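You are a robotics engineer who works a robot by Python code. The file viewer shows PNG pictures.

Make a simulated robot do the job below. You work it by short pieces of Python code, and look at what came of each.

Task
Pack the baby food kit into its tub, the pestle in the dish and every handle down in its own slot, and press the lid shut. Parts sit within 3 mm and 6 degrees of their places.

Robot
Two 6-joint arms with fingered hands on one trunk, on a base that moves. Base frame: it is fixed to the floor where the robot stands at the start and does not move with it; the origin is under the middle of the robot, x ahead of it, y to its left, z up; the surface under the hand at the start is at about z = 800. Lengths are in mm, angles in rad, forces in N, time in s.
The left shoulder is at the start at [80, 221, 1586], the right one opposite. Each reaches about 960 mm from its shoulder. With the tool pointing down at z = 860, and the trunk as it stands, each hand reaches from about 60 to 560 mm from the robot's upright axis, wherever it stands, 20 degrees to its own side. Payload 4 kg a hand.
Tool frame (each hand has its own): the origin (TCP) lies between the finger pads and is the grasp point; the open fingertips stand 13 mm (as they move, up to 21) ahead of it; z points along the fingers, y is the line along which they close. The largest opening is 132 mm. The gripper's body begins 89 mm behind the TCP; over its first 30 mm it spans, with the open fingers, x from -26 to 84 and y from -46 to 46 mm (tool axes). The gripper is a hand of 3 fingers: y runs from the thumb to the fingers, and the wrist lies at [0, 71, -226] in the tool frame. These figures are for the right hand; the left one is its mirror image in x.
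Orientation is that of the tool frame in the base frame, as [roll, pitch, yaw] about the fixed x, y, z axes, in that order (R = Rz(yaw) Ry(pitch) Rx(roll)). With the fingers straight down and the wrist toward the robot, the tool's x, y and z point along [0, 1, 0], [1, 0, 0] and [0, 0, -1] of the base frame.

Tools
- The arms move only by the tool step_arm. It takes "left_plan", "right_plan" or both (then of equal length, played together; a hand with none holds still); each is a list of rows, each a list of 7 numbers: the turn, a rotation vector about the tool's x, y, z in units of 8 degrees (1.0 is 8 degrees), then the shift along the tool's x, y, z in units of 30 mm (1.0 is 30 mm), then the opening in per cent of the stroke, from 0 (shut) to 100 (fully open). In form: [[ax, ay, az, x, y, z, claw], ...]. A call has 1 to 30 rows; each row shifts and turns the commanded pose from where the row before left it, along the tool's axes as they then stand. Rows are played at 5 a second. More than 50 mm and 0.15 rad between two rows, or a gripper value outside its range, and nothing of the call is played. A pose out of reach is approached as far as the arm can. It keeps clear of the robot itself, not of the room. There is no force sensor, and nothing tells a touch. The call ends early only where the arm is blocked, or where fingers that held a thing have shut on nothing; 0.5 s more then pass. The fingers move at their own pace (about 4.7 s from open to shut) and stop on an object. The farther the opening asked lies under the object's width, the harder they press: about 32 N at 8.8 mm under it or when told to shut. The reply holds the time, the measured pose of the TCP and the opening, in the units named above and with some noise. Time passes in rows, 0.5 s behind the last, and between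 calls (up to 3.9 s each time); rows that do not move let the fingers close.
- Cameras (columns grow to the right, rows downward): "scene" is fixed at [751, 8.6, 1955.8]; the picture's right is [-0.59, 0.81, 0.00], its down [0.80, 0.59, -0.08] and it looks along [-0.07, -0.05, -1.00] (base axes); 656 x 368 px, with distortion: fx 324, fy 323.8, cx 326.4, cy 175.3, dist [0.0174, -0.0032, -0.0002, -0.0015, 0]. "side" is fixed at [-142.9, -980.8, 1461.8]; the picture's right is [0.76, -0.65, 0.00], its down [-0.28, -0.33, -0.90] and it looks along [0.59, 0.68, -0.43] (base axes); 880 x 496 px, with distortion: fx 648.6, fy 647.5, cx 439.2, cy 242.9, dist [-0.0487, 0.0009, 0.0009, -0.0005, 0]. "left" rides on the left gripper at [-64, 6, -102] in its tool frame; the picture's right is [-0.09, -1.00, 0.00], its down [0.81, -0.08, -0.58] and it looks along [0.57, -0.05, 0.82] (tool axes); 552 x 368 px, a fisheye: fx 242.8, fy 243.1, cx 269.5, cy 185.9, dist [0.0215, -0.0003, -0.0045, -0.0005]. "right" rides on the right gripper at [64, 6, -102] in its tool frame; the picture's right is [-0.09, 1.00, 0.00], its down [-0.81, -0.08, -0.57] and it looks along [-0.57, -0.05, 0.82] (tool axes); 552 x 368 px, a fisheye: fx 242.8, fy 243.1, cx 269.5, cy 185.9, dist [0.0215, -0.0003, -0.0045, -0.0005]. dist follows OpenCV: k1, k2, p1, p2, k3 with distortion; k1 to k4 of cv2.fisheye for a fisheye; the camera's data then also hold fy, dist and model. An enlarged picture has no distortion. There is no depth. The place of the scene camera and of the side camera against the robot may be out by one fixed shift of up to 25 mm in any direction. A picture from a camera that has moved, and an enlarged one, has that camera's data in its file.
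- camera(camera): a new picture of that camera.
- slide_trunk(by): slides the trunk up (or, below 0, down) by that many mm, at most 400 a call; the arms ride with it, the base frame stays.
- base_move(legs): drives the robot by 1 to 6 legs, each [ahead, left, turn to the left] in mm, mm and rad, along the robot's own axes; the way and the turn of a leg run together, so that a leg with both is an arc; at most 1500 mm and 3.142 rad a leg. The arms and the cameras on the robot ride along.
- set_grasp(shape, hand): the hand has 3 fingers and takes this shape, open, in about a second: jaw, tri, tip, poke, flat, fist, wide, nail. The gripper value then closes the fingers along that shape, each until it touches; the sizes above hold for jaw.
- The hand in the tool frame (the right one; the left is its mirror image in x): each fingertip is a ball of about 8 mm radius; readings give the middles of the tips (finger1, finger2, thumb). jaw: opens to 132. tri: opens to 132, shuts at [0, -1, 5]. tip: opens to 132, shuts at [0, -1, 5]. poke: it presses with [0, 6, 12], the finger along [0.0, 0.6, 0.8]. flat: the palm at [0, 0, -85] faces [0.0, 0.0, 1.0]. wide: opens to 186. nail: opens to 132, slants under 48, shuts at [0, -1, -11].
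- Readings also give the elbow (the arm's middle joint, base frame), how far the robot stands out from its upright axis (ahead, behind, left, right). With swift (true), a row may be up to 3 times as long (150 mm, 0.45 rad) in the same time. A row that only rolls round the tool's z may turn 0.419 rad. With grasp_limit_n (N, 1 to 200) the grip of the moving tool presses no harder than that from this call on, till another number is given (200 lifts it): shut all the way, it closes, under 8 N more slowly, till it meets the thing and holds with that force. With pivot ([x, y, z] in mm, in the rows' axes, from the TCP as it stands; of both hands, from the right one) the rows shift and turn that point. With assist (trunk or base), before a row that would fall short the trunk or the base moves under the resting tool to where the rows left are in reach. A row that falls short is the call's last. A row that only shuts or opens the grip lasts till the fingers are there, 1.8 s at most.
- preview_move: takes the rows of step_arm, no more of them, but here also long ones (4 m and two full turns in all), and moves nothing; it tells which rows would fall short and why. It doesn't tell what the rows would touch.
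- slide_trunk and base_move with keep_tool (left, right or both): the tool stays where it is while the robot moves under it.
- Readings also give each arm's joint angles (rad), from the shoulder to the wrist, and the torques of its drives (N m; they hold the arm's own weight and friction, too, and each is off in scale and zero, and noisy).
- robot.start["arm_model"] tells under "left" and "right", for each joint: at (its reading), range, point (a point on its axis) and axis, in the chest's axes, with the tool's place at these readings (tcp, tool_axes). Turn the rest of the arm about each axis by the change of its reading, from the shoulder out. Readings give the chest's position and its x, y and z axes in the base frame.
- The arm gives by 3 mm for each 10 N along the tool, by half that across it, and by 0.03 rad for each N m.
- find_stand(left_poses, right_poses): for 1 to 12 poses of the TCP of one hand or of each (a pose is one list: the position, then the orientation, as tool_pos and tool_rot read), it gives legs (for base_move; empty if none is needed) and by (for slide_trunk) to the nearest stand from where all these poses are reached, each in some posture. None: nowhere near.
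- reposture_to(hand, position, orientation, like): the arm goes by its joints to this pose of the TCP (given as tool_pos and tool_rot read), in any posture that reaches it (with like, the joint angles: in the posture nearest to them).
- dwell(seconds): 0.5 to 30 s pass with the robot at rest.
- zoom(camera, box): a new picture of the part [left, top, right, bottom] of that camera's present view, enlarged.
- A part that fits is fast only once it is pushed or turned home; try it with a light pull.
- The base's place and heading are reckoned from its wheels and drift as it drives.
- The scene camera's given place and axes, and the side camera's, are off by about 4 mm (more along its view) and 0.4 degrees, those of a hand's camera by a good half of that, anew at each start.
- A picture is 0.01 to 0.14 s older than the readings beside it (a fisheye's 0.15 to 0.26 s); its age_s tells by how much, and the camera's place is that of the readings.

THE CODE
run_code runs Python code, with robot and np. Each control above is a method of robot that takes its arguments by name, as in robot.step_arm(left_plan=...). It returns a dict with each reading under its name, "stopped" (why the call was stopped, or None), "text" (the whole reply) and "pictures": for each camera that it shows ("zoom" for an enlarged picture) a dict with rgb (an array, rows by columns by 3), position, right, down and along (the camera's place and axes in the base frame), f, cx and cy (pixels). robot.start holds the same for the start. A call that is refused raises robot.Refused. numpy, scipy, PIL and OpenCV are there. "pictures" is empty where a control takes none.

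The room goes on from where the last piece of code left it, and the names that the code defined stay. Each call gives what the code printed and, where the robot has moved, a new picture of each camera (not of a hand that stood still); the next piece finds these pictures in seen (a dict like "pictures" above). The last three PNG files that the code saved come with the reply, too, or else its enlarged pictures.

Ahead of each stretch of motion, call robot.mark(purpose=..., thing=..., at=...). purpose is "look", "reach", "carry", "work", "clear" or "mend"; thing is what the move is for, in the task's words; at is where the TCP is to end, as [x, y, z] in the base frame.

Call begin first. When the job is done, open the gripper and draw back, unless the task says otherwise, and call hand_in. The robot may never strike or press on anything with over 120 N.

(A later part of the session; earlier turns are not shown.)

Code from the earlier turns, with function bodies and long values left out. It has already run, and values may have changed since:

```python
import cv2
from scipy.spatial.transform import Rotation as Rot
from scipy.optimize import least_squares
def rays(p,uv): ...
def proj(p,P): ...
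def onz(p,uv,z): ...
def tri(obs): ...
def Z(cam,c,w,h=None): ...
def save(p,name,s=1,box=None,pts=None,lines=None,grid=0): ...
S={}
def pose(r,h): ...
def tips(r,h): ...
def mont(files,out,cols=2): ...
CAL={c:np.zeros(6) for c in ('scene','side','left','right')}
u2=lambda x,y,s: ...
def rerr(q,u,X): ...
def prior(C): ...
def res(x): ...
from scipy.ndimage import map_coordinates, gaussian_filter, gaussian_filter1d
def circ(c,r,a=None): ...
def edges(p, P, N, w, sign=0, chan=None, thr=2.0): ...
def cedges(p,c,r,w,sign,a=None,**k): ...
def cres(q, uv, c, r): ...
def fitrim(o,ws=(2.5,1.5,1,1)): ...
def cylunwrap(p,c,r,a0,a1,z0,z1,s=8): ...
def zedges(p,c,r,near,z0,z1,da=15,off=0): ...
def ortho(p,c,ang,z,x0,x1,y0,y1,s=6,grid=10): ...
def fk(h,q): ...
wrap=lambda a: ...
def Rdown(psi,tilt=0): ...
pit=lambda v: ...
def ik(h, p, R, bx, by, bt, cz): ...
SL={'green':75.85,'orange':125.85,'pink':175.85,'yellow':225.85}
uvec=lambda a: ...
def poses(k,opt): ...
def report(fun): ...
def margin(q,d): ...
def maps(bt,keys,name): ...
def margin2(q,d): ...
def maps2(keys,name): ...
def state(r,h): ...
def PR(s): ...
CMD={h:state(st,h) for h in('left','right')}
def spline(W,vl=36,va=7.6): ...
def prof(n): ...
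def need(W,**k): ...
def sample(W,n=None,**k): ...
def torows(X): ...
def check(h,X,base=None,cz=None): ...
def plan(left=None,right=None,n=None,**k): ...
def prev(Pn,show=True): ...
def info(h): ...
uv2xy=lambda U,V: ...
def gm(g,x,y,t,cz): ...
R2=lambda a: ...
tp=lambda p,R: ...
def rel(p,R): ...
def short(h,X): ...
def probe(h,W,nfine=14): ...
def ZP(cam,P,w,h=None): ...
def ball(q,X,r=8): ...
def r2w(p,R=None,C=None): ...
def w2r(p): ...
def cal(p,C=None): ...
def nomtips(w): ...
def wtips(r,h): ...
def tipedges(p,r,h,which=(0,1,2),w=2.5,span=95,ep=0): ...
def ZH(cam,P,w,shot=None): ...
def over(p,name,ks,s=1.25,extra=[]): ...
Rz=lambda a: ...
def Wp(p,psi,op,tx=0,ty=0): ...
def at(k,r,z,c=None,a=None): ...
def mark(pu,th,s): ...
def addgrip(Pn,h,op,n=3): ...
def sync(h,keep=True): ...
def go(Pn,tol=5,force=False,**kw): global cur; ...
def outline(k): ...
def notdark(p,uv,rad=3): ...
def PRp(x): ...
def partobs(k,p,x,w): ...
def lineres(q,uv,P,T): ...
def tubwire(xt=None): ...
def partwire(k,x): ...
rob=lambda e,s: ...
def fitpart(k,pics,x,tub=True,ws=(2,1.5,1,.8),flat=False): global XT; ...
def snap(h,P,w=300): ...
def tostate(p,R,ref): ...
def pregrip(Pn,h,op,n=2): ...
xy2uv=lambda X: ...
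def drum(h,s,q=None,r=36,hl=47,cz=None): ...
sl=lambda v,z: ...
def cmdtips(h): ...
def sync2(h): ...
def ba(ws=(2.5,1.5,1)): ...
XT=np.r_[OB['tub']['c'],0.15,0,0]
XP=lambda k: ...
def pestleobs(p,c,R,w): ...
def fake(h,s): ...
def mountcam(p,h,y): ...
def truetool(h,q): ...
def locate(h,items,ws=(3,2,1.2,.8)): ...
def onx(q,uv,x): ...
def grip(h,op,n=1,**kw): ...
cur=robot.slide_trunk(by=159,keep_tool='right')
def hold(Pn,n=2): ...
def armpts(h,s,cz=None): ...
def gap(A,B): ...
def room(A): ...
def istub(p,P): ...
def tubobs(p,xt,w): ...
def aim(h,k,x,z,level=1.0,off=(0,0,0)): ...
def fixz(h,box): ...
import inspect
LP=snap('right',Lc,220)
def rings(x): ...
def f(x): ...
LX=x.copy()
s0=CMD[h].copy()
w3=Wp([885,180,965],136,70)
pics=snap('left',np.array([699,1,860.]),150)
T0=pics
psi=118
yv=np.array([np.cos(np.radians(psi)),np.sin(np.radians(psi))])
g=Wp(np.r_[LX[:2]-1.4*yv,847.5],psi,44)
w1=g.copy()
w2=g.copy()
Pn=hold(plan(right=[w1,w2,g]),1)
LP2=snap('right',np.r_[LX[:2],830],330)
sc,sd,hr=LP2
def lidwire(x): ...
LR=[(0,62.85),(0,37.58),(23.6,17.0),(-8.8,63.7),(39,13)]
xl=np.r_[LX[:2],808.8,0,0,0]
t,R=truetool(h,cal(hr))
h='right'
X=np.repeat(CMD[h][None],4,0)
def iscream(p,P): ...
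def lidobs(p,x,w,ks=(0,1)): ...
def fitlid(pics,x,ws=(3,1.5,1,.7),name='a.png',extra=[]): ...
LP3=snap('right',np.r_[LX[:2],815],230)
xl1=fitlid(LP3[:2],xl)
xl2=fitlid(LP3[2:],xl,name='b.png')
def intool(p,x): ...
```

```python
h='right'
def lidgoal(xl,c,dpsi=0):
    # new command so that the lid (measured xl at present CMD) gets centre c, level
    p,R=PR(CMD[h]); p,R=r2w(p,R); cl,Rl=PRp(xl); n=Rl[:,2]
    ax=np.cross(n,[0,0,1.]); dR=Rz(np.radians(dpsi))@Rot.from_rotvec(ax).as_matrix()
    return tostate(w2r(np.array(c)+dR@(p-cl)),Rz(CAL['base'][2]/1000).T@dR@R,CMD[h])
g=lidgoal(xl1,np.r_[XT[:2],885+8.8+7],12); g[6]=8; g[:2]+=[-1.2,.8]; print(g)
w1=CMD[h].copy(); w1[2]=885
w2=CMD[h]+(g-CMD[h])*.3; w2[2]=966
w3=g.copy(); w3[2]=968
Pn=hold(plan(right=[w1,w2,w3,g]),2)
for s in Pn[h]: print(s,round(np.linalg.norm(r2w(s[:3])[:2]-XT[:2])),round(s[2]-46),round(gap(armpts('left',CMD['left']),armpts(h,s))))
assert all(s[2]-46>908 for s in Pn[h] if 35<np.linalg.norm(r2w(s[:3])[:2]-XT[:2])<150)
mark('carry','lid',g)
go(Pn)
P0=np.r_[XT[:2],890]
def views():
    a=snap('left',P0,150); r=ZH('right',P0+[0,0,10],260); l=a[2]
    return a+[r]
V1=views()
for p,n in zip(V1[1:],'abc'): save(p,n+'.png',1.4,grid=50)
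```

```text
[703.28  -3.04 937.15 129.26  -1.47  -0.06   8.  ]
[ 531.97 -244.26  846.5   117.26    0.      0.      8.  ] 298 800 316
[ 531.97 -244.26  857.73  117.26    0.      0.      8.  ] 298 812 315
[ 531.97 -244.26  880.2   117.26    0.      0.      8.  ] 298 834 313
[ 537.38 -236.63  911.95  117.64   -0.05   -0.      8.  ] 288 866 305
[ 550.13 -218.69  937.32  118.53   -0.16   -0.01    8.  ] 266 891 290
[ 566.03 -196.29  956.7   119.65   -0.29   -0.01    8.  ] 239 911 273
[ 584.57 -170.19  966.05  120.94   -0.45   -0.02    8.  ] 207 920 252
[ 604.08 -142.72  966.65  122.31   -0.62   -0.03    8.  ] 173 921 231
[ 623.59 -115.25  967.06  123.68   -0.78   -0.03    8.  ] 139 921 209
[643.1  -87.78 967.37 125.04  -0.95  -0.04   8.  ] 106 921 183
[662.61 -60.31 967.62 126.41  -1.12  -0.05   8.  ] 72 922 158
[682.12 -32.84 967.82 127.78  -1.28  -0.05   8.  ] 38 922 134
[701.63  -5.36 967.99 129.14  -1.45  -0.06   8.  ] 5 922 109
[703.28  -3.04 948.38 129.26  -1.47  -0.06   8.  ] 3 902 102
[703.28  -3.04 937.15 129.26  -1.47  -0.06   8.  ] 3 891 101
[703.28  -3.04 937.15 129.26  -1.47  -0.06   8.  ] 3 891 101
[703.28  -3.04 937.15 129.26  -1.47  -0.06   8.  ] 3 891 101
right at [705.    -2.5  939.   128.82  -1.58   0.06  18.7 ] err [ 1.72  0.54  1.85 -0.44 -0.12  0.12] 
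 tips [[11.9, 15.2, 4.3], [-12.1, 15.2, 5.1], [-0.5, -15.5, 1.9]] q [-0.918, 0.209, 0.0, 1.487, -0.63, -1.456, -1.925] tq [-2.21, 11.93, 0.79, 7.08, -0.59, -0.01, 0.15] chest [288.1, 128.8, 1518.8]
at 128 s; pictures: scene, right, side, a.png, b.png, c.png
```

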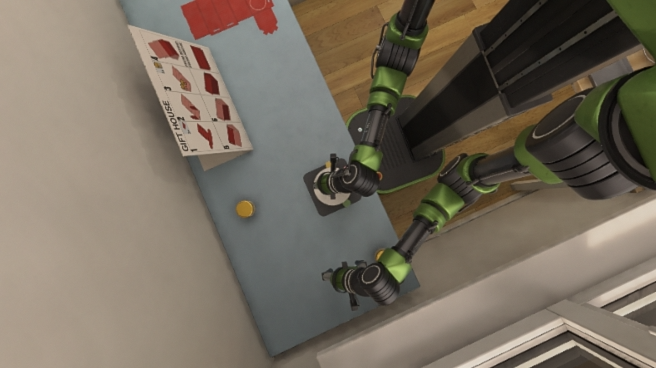

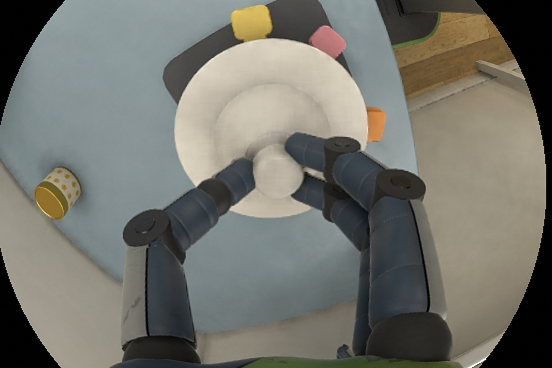

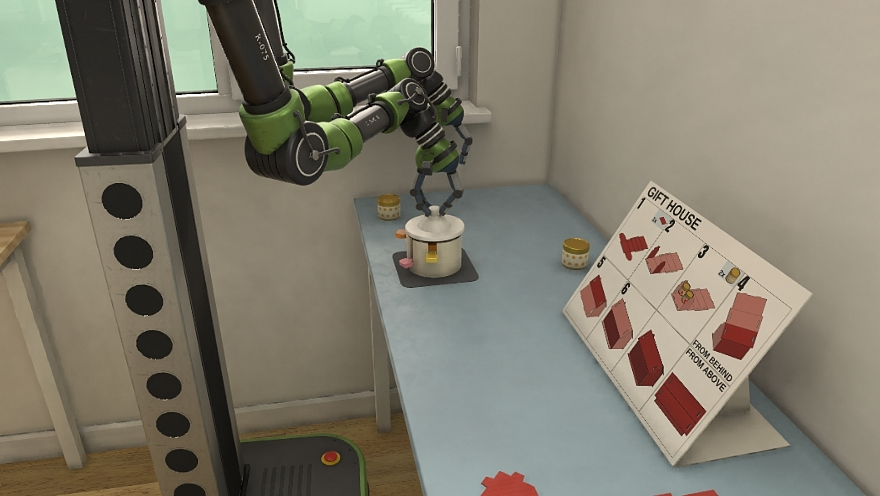

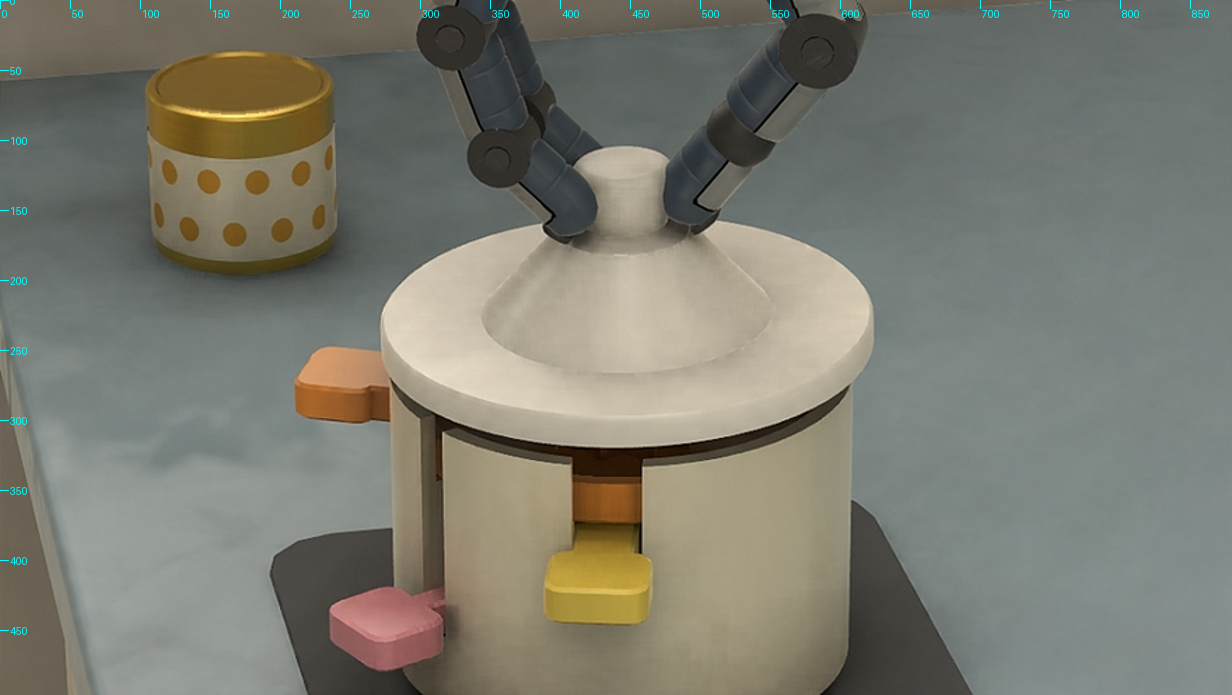

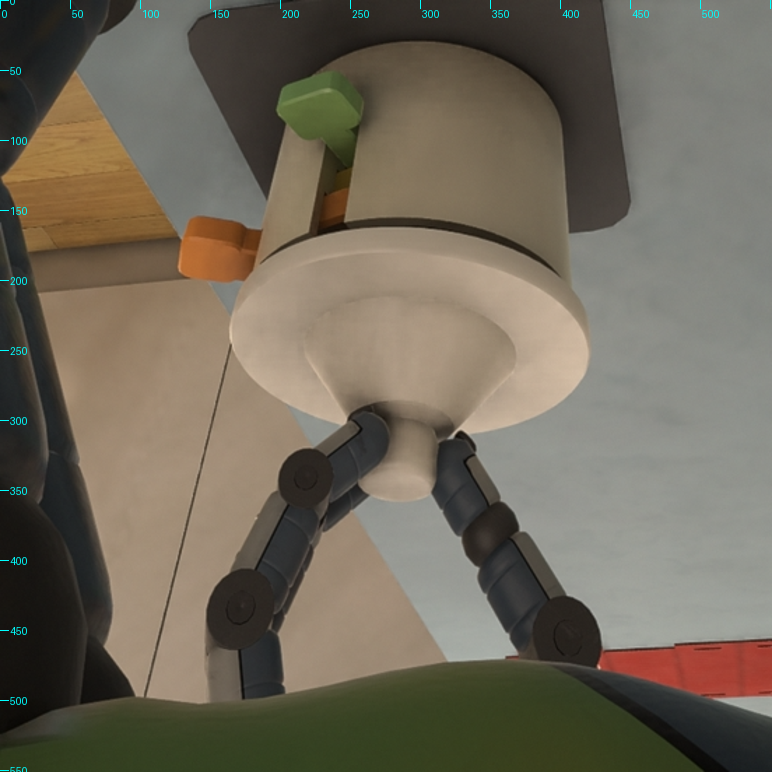

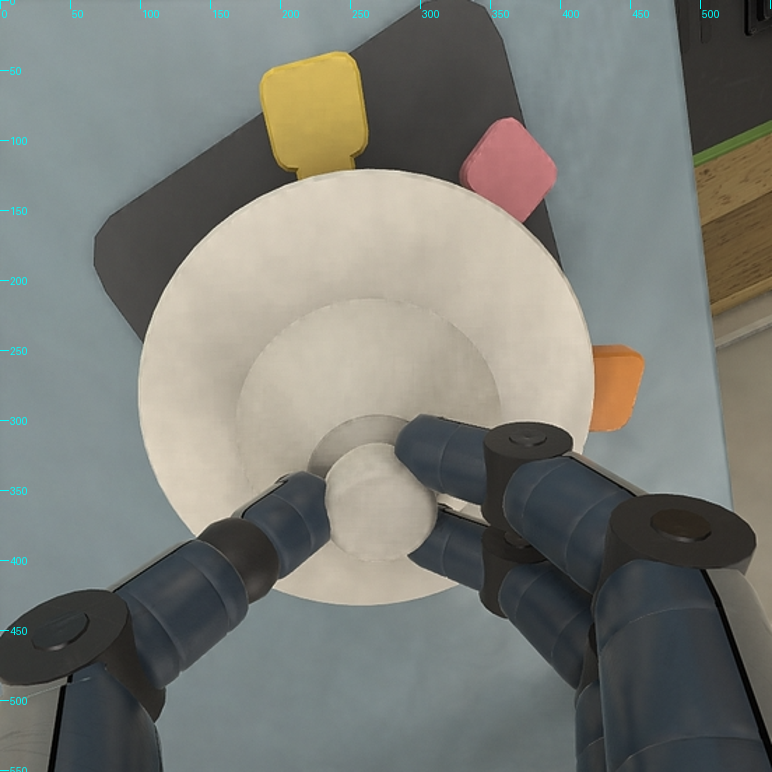

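```python
CAL['L0']=np.array([-0.38,0.15,0.14,-0.57,-3.2,2.97]); T0[2]['shot']='L0'
def regleft(p,name):
    # register a new left picture to T0[2] by the mat's edges / corners
    q0=cal(T0[2]); p['shot']=name; CAL[name]=CAL['L0'].copy()
    g0=cv2.cvtColor(np.array(T0[2]['rgb'],np.uint8),cv2.COLOR_RGB2GRAY); g1=cv2.cvtColor(np.array(p['rgb'],np.uint8),cv2.COLOR_RGB2GRAY)
    return g0,g1
g0,g1=regleft(V1[2],'L1')
save(T0[2],'b.png',1.4,grid=50)
PROF=np.array([[62.85,0],[63.7,-.85],[63.7,-8.8]])
def iscream(p,P,lo=70):
    uv=proj(cal(p),P); im=np.array(p['rgb'],float); v=np.stack([map_coordinates(im[...,i],[uv[:,1],uv[:,0]],order=1) for i in range(3)],1)
    return (v[:,0]>lo)&(v[:,0]>v[:,2]*1.06)&(v[:,0]<v[:,2]*1.5)&(v[:,0]>=v[:,1]-3)
def lidobs(p,x,w):
    c,R=PRp(x); a=np.radians(np.arange(0,360,3.)); n=np.c_[np.cos(a),np.sin(a),0*a]; t=np.c_[-n[:,1],n[:,0],0*a]; O=[]
    cp=R.T@(cal(p)['position']-c); dr=n@cp-63.3; dz=cp[2]+3
    kk=np.argmax(PROF[None,:,0]*dz-PROF[None,:,1]*dr[:,None],1)
    for k,(r,z) in enumerate(PROF):
        P=n*r+[0,0,z]; Pi=(n*(r-2.5)+[0,0,0]) if k<2 else P+[0,0,2.5]-n*1.2
        ok=(kk==k)&iscream(p,c+Pi@R.T,110 if p['cam']=='scene' else 75)
        uv,i=edges(p,c+P@R.T,n@R.T,w,-1,chan=(1,0.3,-.5),thr=3)
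        if len(i): m=ok[i]; O.append((uv[m],P[i][m],t[i][m]))
    P=n*37.58; dv=cp-P; dv/=np.linalg.norm(dv,axis=1)[:,None]
    ok=iscream(p,c+(P-n*2.5)@R.T,100)&iscream(p,c+(P+n*3)@R.T,100)&(np.sum(dv*(n*.754+[0,0,.657]),1)>.15)
    uv,i=edges(p,c+P@R.T,n@R.T,w,1,thr=1.5)
    if len(i): m=ok[i]; O.append((uv[m],P[i][m],t[i][m]))
    return [np.concatenate(z) for z in zip(*O)] if O else None
print('check on table'); fitlid([S['lid1'],LP[1]],xl,name='c.png')
xa=fitlid(V1[:2],np.r_[XT[:2]+[1.5,-1],902,0,0,0],extra=tubwire())
xb=fitlid(V1[3:],xa,name='c.png'); print(intool(V1[3],xb))
```

```text
check on table
scene 229 0.3; side 159 0.14; lid [ 531.58 -242.35  808.77    0.     -0.46    0.24]
scene 85 0.13; side 141 0.09; lid [701.34   1.77 899.9   -0.    -1.04  -0.87]
right 124 0.02; lid [699.92  -0.32 900.1   -0.    -0.3   -1.1 ]
(array([ 0.05,  1.41, 37.69]), array([ 0.01,  0.04, -1.  ]))
at 128 s; pictures: b.png, a.png, c.png
```

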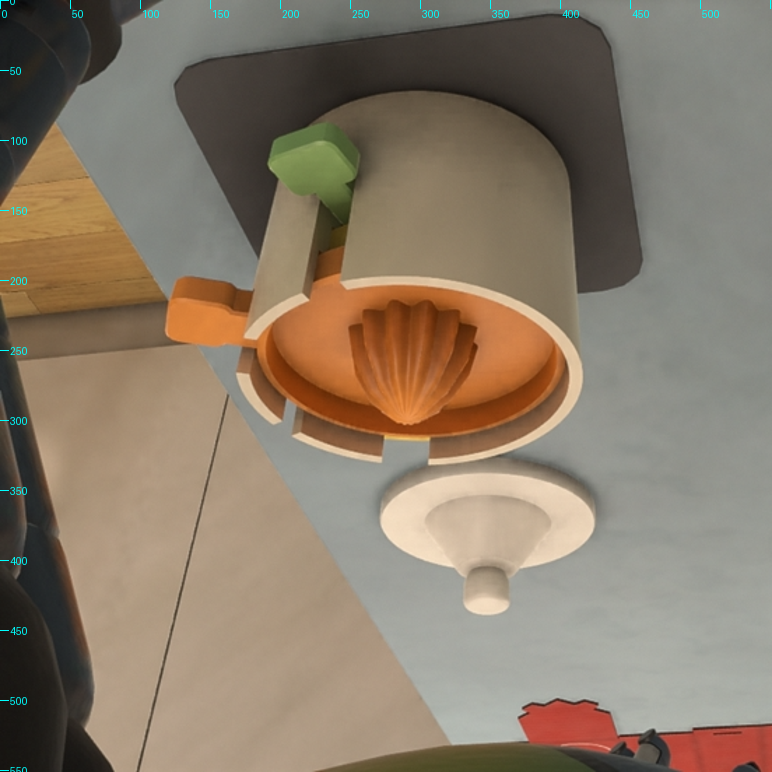

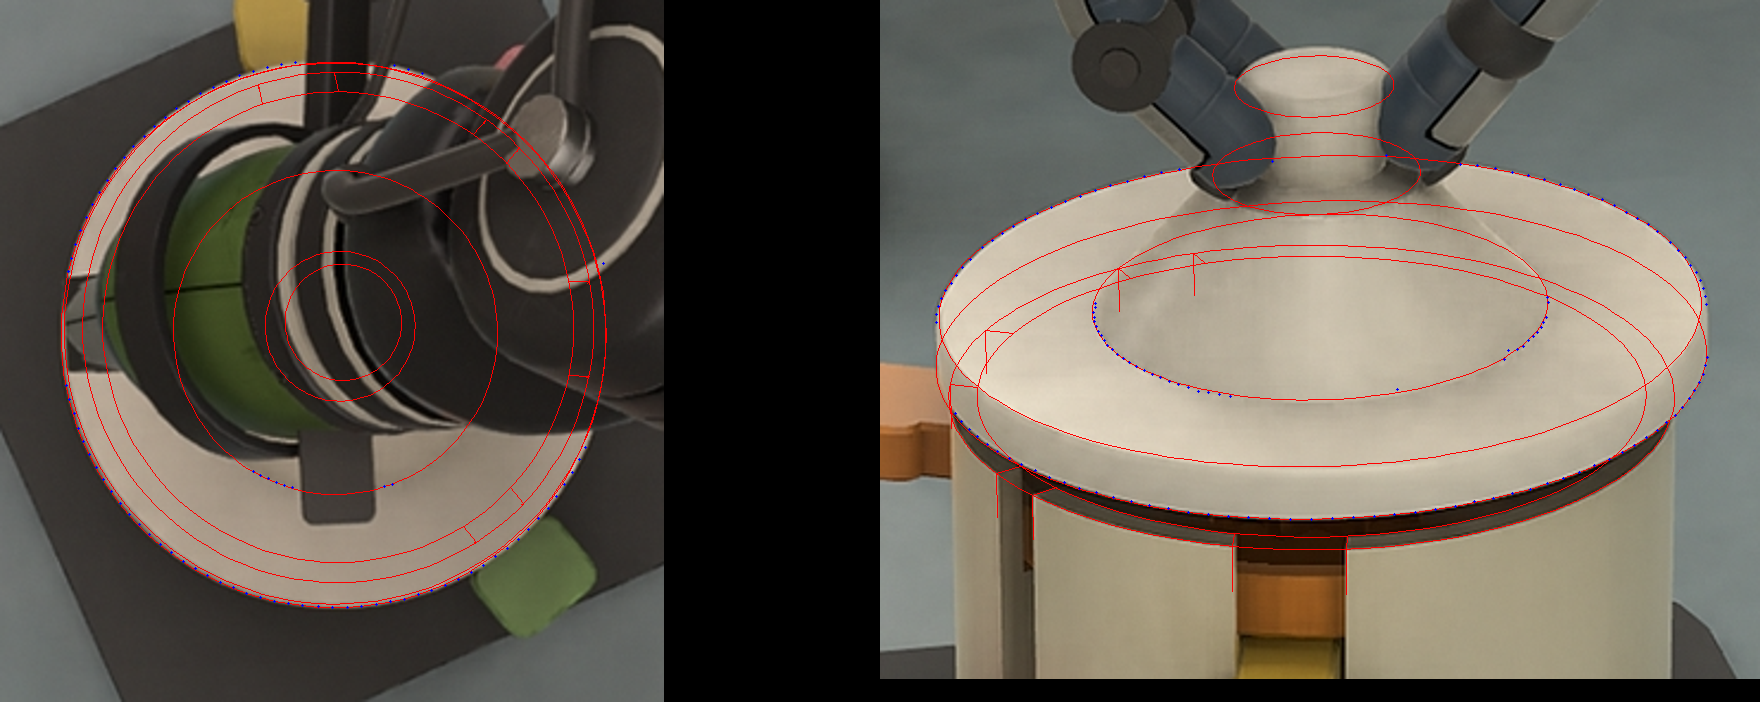

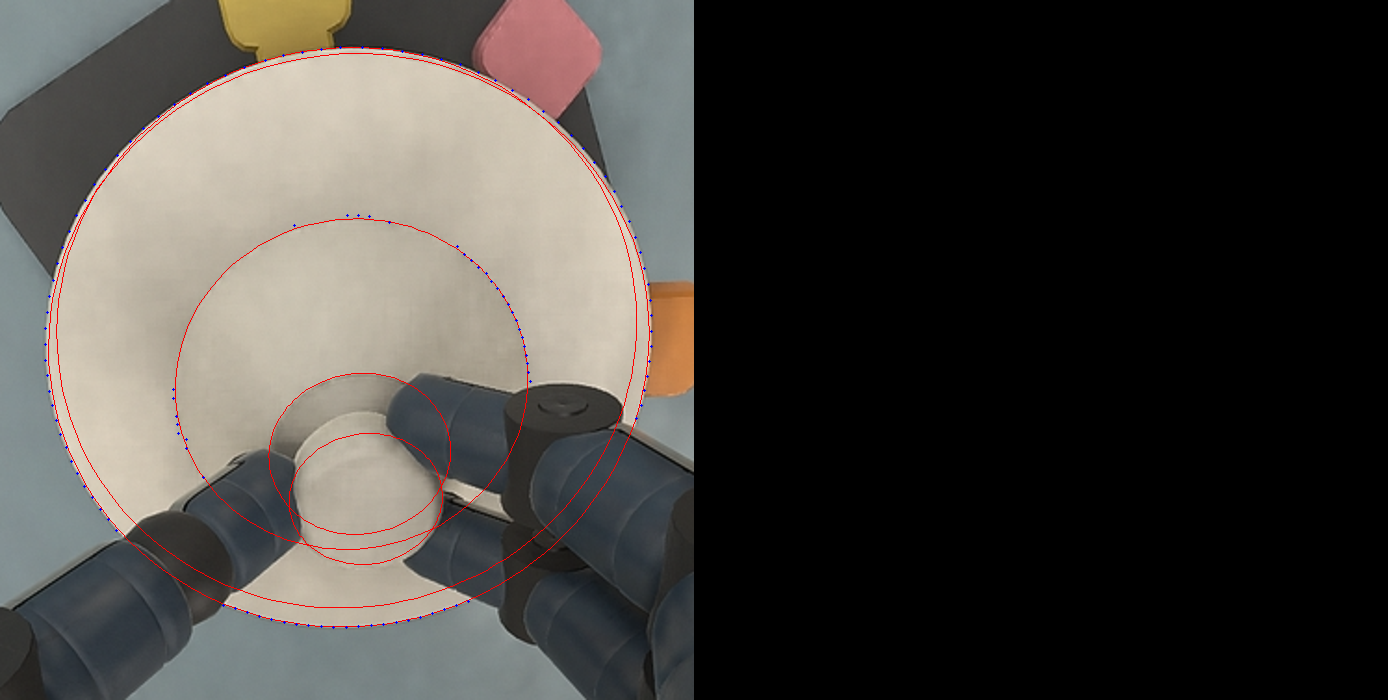

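```python
def regleft(p,name):
    q0=cal(T0[2]); p['shot']=name; CAL[name]=CAL['L0'].copy()
    im0=np.array(T0[2]['rgb'],np.float32); 
    # reference edge points: mat outline and tub foot (z~803), tub flanks, handles
    g0=gaussian_filter(im0.mean(2),1.); gy,gx=np.gradient(g0); m=np.hypot(gx,gy)
    e=cv2.Canny(g0.astype(np.uint8),20,50)>0; e[185:]=False; e[:,:120]=False; e[:,470:]=False; e[:45]=False
    yy,xx=np.nonzero(e&(m>4)); uv=np.c_[xx,yy].astype(float)[::3]; nn=np.c_[gx[yy,xx],gy[yy,xx]][::3]; nn/=np.linalg.norm(nn,axis=1)[:,None]
    def refine(g,uv,nn,W):
        s=np.arange(-W,W+.01,.1); o=[]
        for a,n in zip(uv,nn):
            xy=a+s[:,None]*n; v=map_coordinates(g,[xy[:,1],xy[:,0]],order=1); d=gaussian_filter1d(v,6,order=1,mode='nearest'); o.append(xy[np.argmax(d)])
        return np.array(o)
    uv=refine(g0,uv,nn,2); d=rays(q0,uv); P=q0['position']+d*((810-q0['position'][2])/d[:,2])[:,None]
    g1=gaussian_filter(np.array(p['rgb'],np.float32).mean(2),1.)
    for W in (6,3):
        u1=refine(g1,proj(cal(p),P),nn,W)
        def f(y):
            C=dict(CAL); C[name]=y
            return np.r_[(y-CAL['L0'])/[.5,.5,.5,3,3,3],rob(np.sum((proj(cal(p,C),P)-u1)*nn,1),.3)*.5]
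        CAL[name]=least_squares(f,CAL[name]).x
    print('left reg',len(P),CAL[name],np.median(np.abs(np.sum((proj(cal(p),P)-u1)*nn,1))).round(2))
regleft(V1[2],'L1')
xc=fitlid(V1[2:3],xa,name='c.png'); xd=fitlid(V1[1:3],xa,name='c.png'); xe=fitlid(V1[:3],xa,extra=tubwire()); print(XT)
```

```text
left reg 375 [ 0.43 -0.68 -1.44  1.4   0.08 -2.46] 0.14
left 126 0.11; lid [700.11   0.75 899.68   0.    -0.27  -1.41]
side 141 0.1; left 99 0.24; lid [701.63   2.04 899.73  -0.    -1.    -0.8 ]
scene 86 0.01; side 142 0.11; left 109 0.22; lid [701.31   1.86 899.84  -0.    -0.98  -0.89]
[699.06   1.24 885.02   0.06   0.     0.  ]
at 128 s; pictures: c.png, a.png
```

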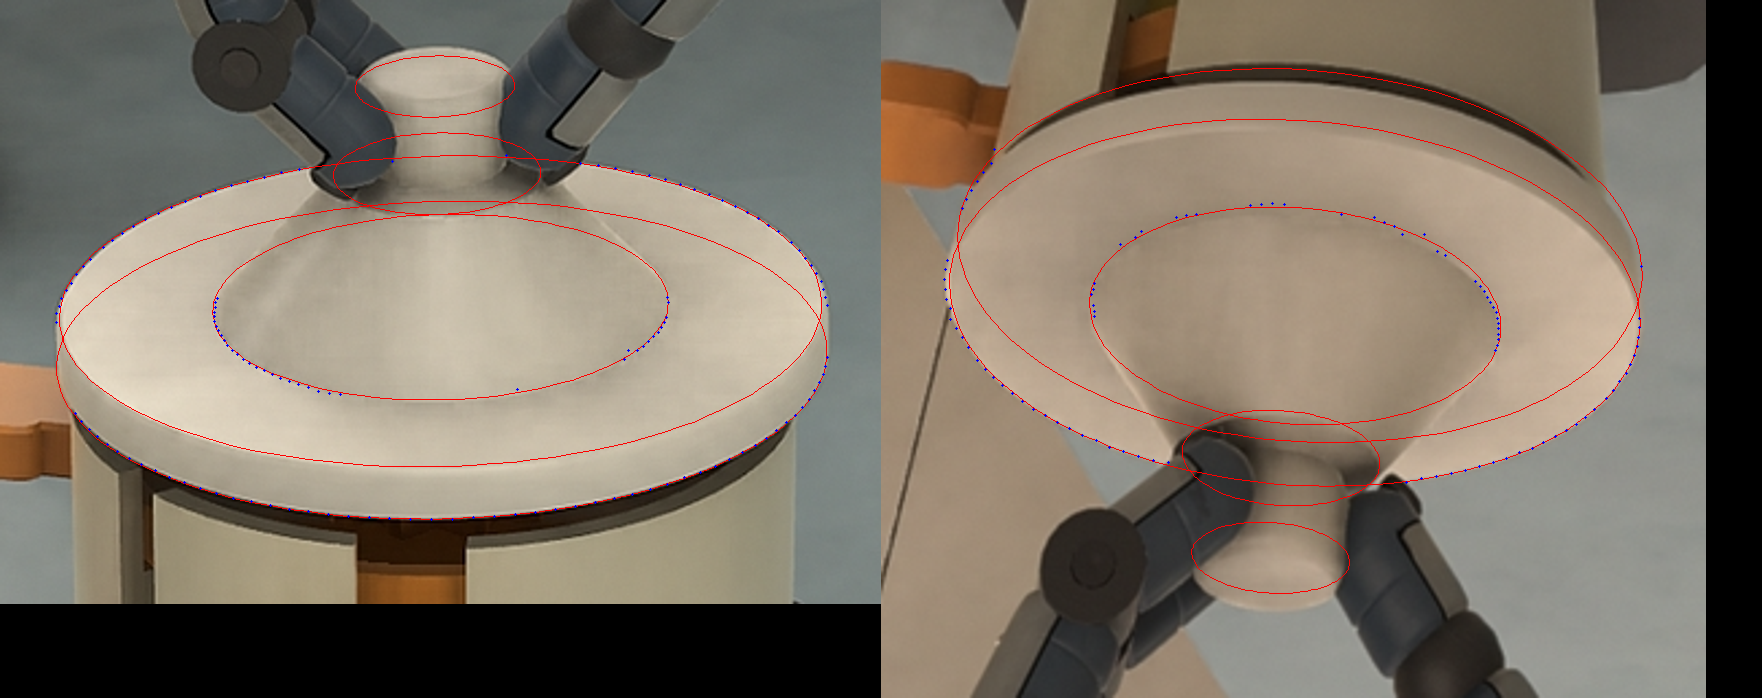

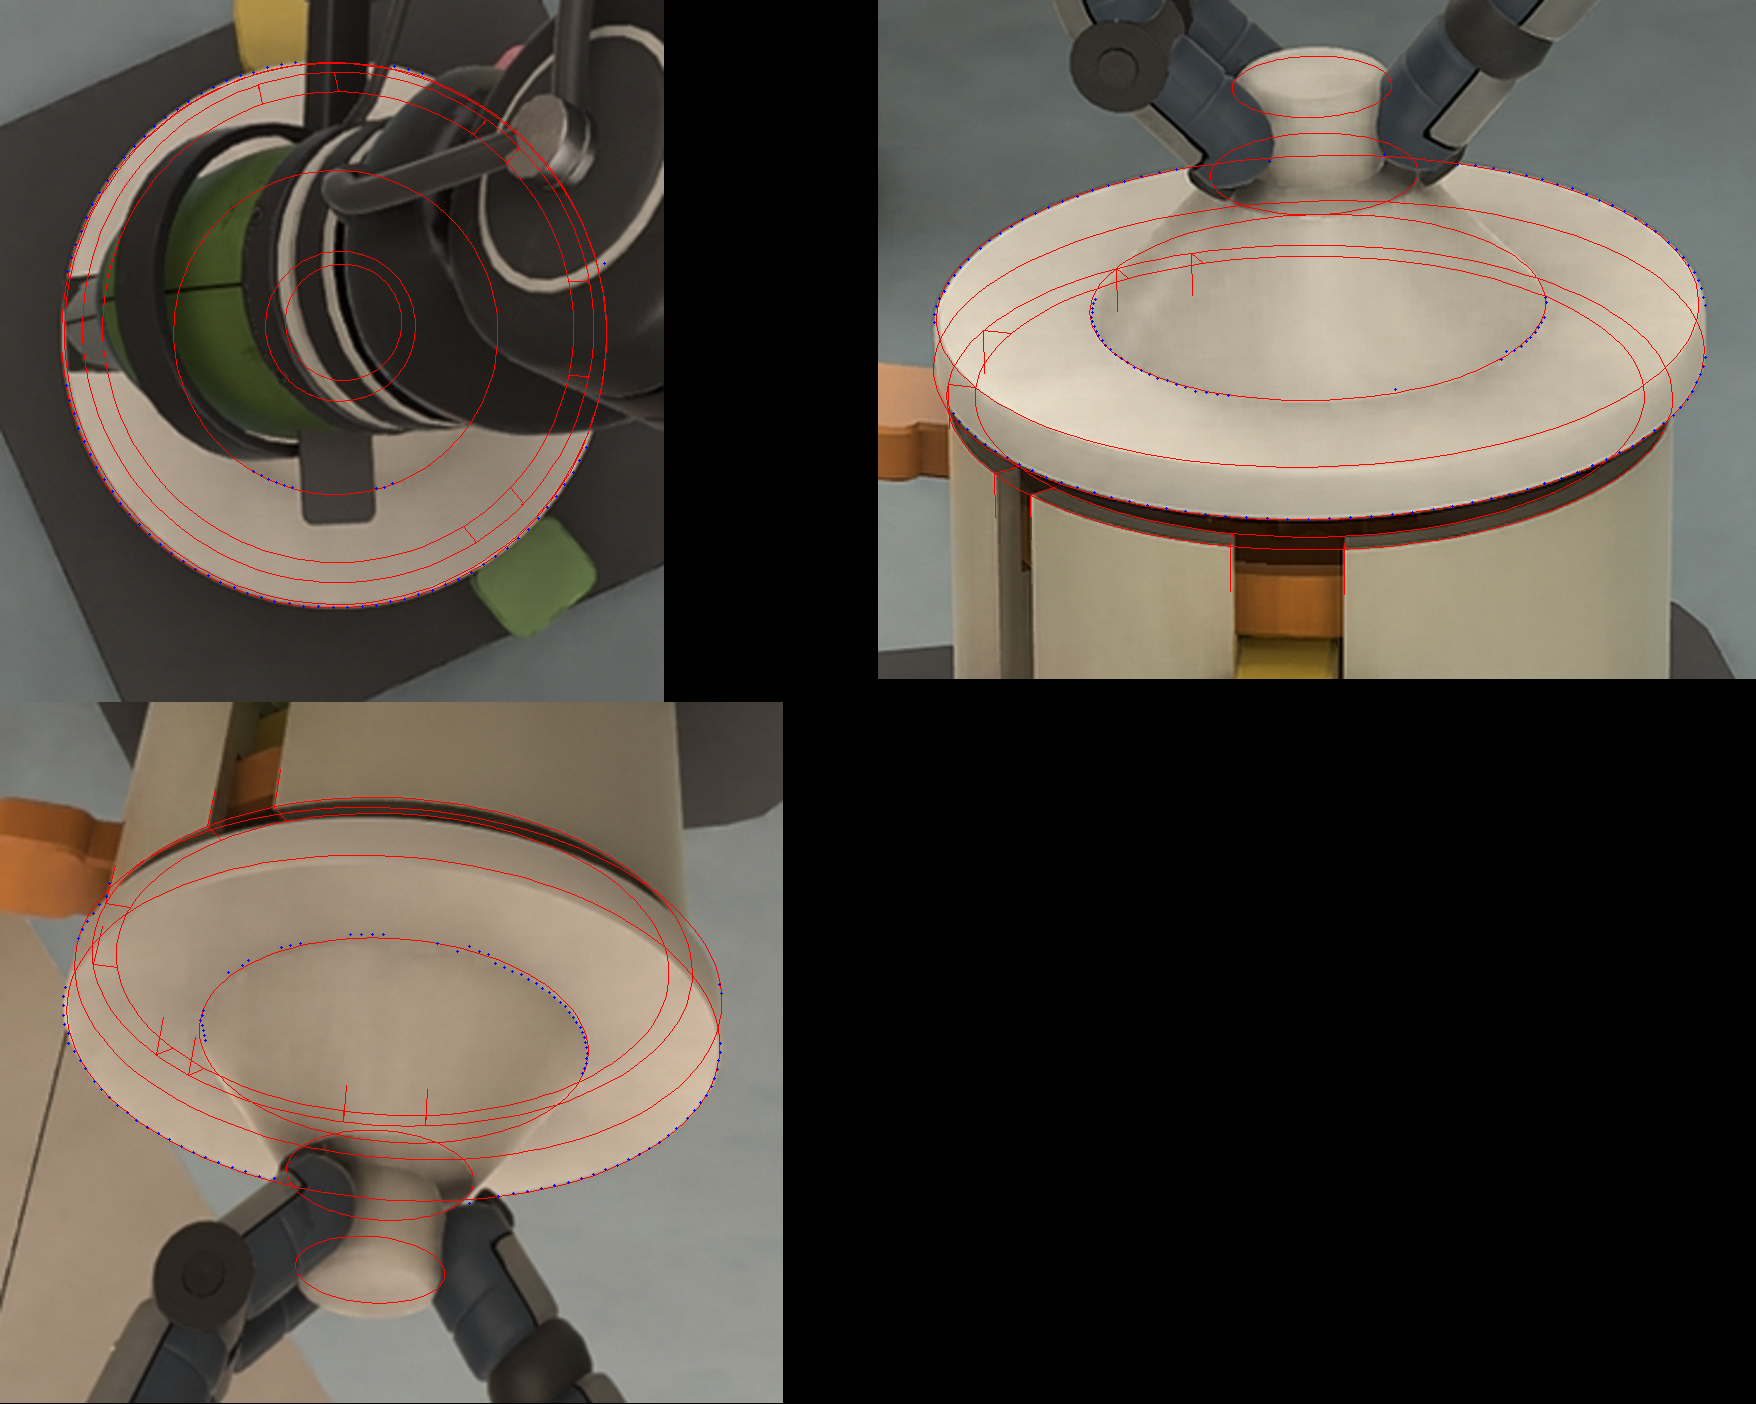

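```python
RC=37.58
def lidobs(p,x,w):
    c,R=PRp(x); a=np.radians(np.arange(0,360,3.)); n=np.c_[np.cos(a),np.sin(a),0*a]; t=np.c_[-n[:,1],n[:,0],0*a]; O=[]
    cp=R.T@(cal(p)['position']-c); dr=n@cp-63.3; dz=cp[2]+3
    kk=np.argmax(PROF[None,:,0]*dz-PROF[None,:,1]*dr[:,None],1)
    for k,(r,z) in enumerate(PROF):
        P=n*r+[0,0,z]; Pi=(n*(r-3.5)+[0,0,0]) if k<2 else P+[0,0,4]-n*1.5
        ok=(kk==k)&iscream(p,c+Pi@R.T,110 if p['cam']=='scene' else 75)
        uv,i=edges(p,c+P@R.T,n@R.T,w,-1,chan=(1,0.3,-.5),thr=3)
        if len(i): m=ok[i]; O.append((uv[m],P[i][m],t[i][m],np.full(m.sum(),k)))
    P=n*RC; dv=cp-P; dv/=np.linalg.norm(dv,axis=1)[:,None]
    ok=iscream(p,c+(P-n*2.5)@R.T,100)&iscream(p,c+(P+n*3)@R.T,100)&(np.sum(dv*(n*.754+[0,0,.657]),1)>.15)
    uv,i=edges(p,c+P@R.T,n@R.T,w,1,thr=1.5)
    if len(i): m=ok[i]; O.append((uv[m],P[i][m],t[i][m],np.full(m.sum(),3)))
    return [np.concatenate(z) for z in zip(*O)] if O else None
xs=[np.r_[701.3,1.8,900.,0,-.4,-1.15],xb.copy(),xl.copy()]; G=[V1[:3],V1[3:],[S['lid1'],LP[1]]]
for w in (4,2.5,1.5,1):
    O=[[lidobs(p,x,w) for p in g_] for x,g_ in zip(xs,G)]
    def f(y,det=False):
        pr=np.array([[y[18],0],[y[19],y[20]],[y[21],y[22]],[y[23],0]]); r=[(y[18:]-[62.85,63.7,-.85,63.7,-8.8,37.58])/1,y[[3,9,15,16,17]]/.01]
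        for j,(g_,Og) in enumerate(zip(G,O)):
            c,R=PRp(y[6*j:6*j+6])
            for p,o in zip(g_,Og):
                n=np.c_[o[2][:,1],-o[2][:,0]]; P=np.c_[n*pr[o[3],:1],pr[o[3],1]]
                e=lineres(cal(p),o[0],c+P@R.T,o[2]@R.T); r.append(rob(e,.25)*.6)
                if det: print(j,p['cam'],[(int((o[3]==k).sum()),round(float(np.median(e[o[3]==k])),2)) for k in range(4) if (o[3]==k).any()],np.median(np.abs(e)).round(2))
        return np.concatenate(r)
    y=least_squares(f,np.r_[np.concatenate(xs),PROF[0,0],PROF[1],PROF[2],RC]).x
    xs=[y[:6],y[6:12],y[12:18]]; PROF=np.array([[y[18],0],[y[19],y[20]],[y[21],y[22]]]); RC=y[23]
f(y,True); print(xs,PROF,RC)
LR[0]=(0,PROF[0,0]); LR[3]=(PROF[2,1],PROF[2,0])
xe=fitlid(V1[:3],xs[0],ws=(1.5,1),extra=[])
```

```text
0 scene [(38, -0.0), (38, -0.28), (8, -0.21)] 0.14
0 side [(33, 0.2), (16, -0.05), (53, -0.07), (36, -0.01)] 0.1
0 left [(35, -0.12), (18, -0.18), (45, 0.1), (33, 0.32)] 0.13
1 right [(79, -0.02), (14, 0.09), (37, 0.01)] 0.06
2 scene [(64, 0.01), (56, 0.14), (109, -0.02)] 0.14
2 side [(29, 0.01), (23, 0.0), (59, -0.01), (50, 0.07)] 0.04
[array([701.15,   1.48, 900.12,   0.  ,  -0.52,  -1.25]), array([699.8 ,  -0.54, 900.97,   0.  ,  -0.14,  -0.95]), array([ 531.52, -242.42,  808.72,   -0.  ,   -0.  ,   -0.  ])] [[62.4   0.  ]
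 [63.42 -1.14]
 [63.59 -8.24]] 37.57409341354566
scene 84 0.14; side 138 0.1; left 129 0.13; lid [701.14   1.48 900.12   0.    -0.52  -1.24]
at 128 s; pictures: a.png
```

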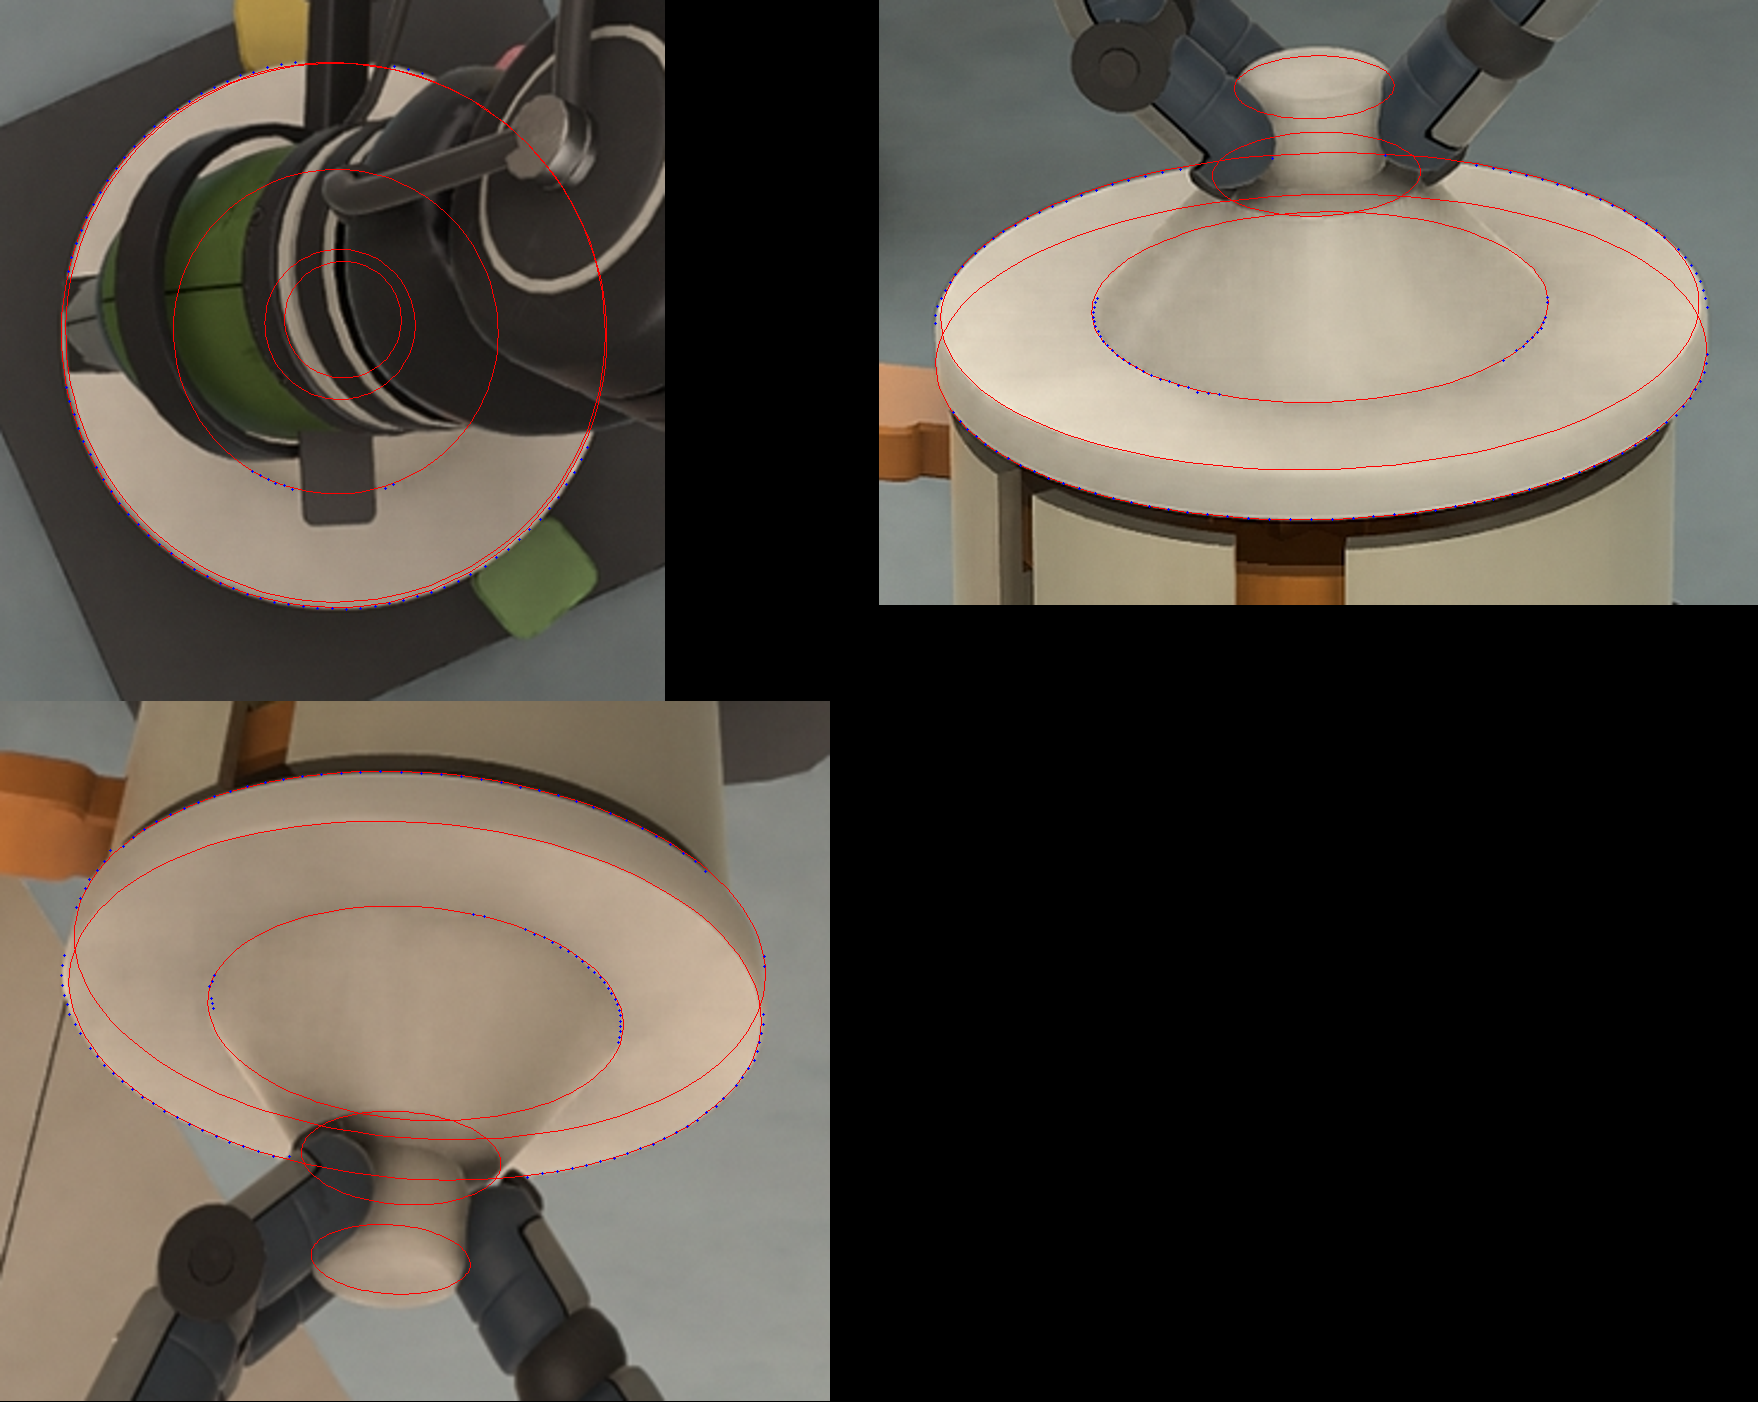

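```python
h='right'
g=lidgoal(xe,[699.1,1.2,896.5]); g[6]=8; print(g)
X=np.array([CMD[h],g,g+[0,0,-2,0,0,0,0],g+[0,0,-4,0,0,0,0],g+[0,0,-6,0,0,0,0],g+[0,0,-6,0,0,0,0]])
tq0=np.array(cur['right_joint torques'])
mark('carry','lid',X[-1])
go({h:X})
def look(x,name):
    V=snap('left',P0,150); regleft(V[2],name); return V,fitlid(V,x,ws=(3.5,2,1.2,.8))
V2,x2=look(np.r_[699.1,1.2,891,0,0,0],'L2')
save(V2[1],'b.png',1.4)
```

```text
[702.04  -3.64 933.52 129.25  -2.67   0.56   8.  ]
right at [703.8   -1.9  930.1  128.76  -2.61   0.46  18.7 ] err [ 1.76  1.74  2.58 -0.49  0.05 -0.1 ] 
 tips [[11.9, 15.2, 4.3], [-12.1, 15.2, 5.1], [-0.5, -15.5, 1.9]] q [-0.913, 0.215, 0.0, 1.457, -0.614, -1.445, -1.922] tq [-1.93, 12.11, 0.71, 6.94, -0.5, 0.13, 0.22] chest [287.9, 128.6, 1518.8]
left reg 375 [ 0.61 -0.92 -1.67  1.94  0.08 -2.57] 0.14
scene 82 0.14; side 143 0.08; left 121 0.6; lid [699.02   1.53 891.06  -0.    -0.36  -0.14]
at 129 s; pictures: scene, right, side, a.png, b.png
```

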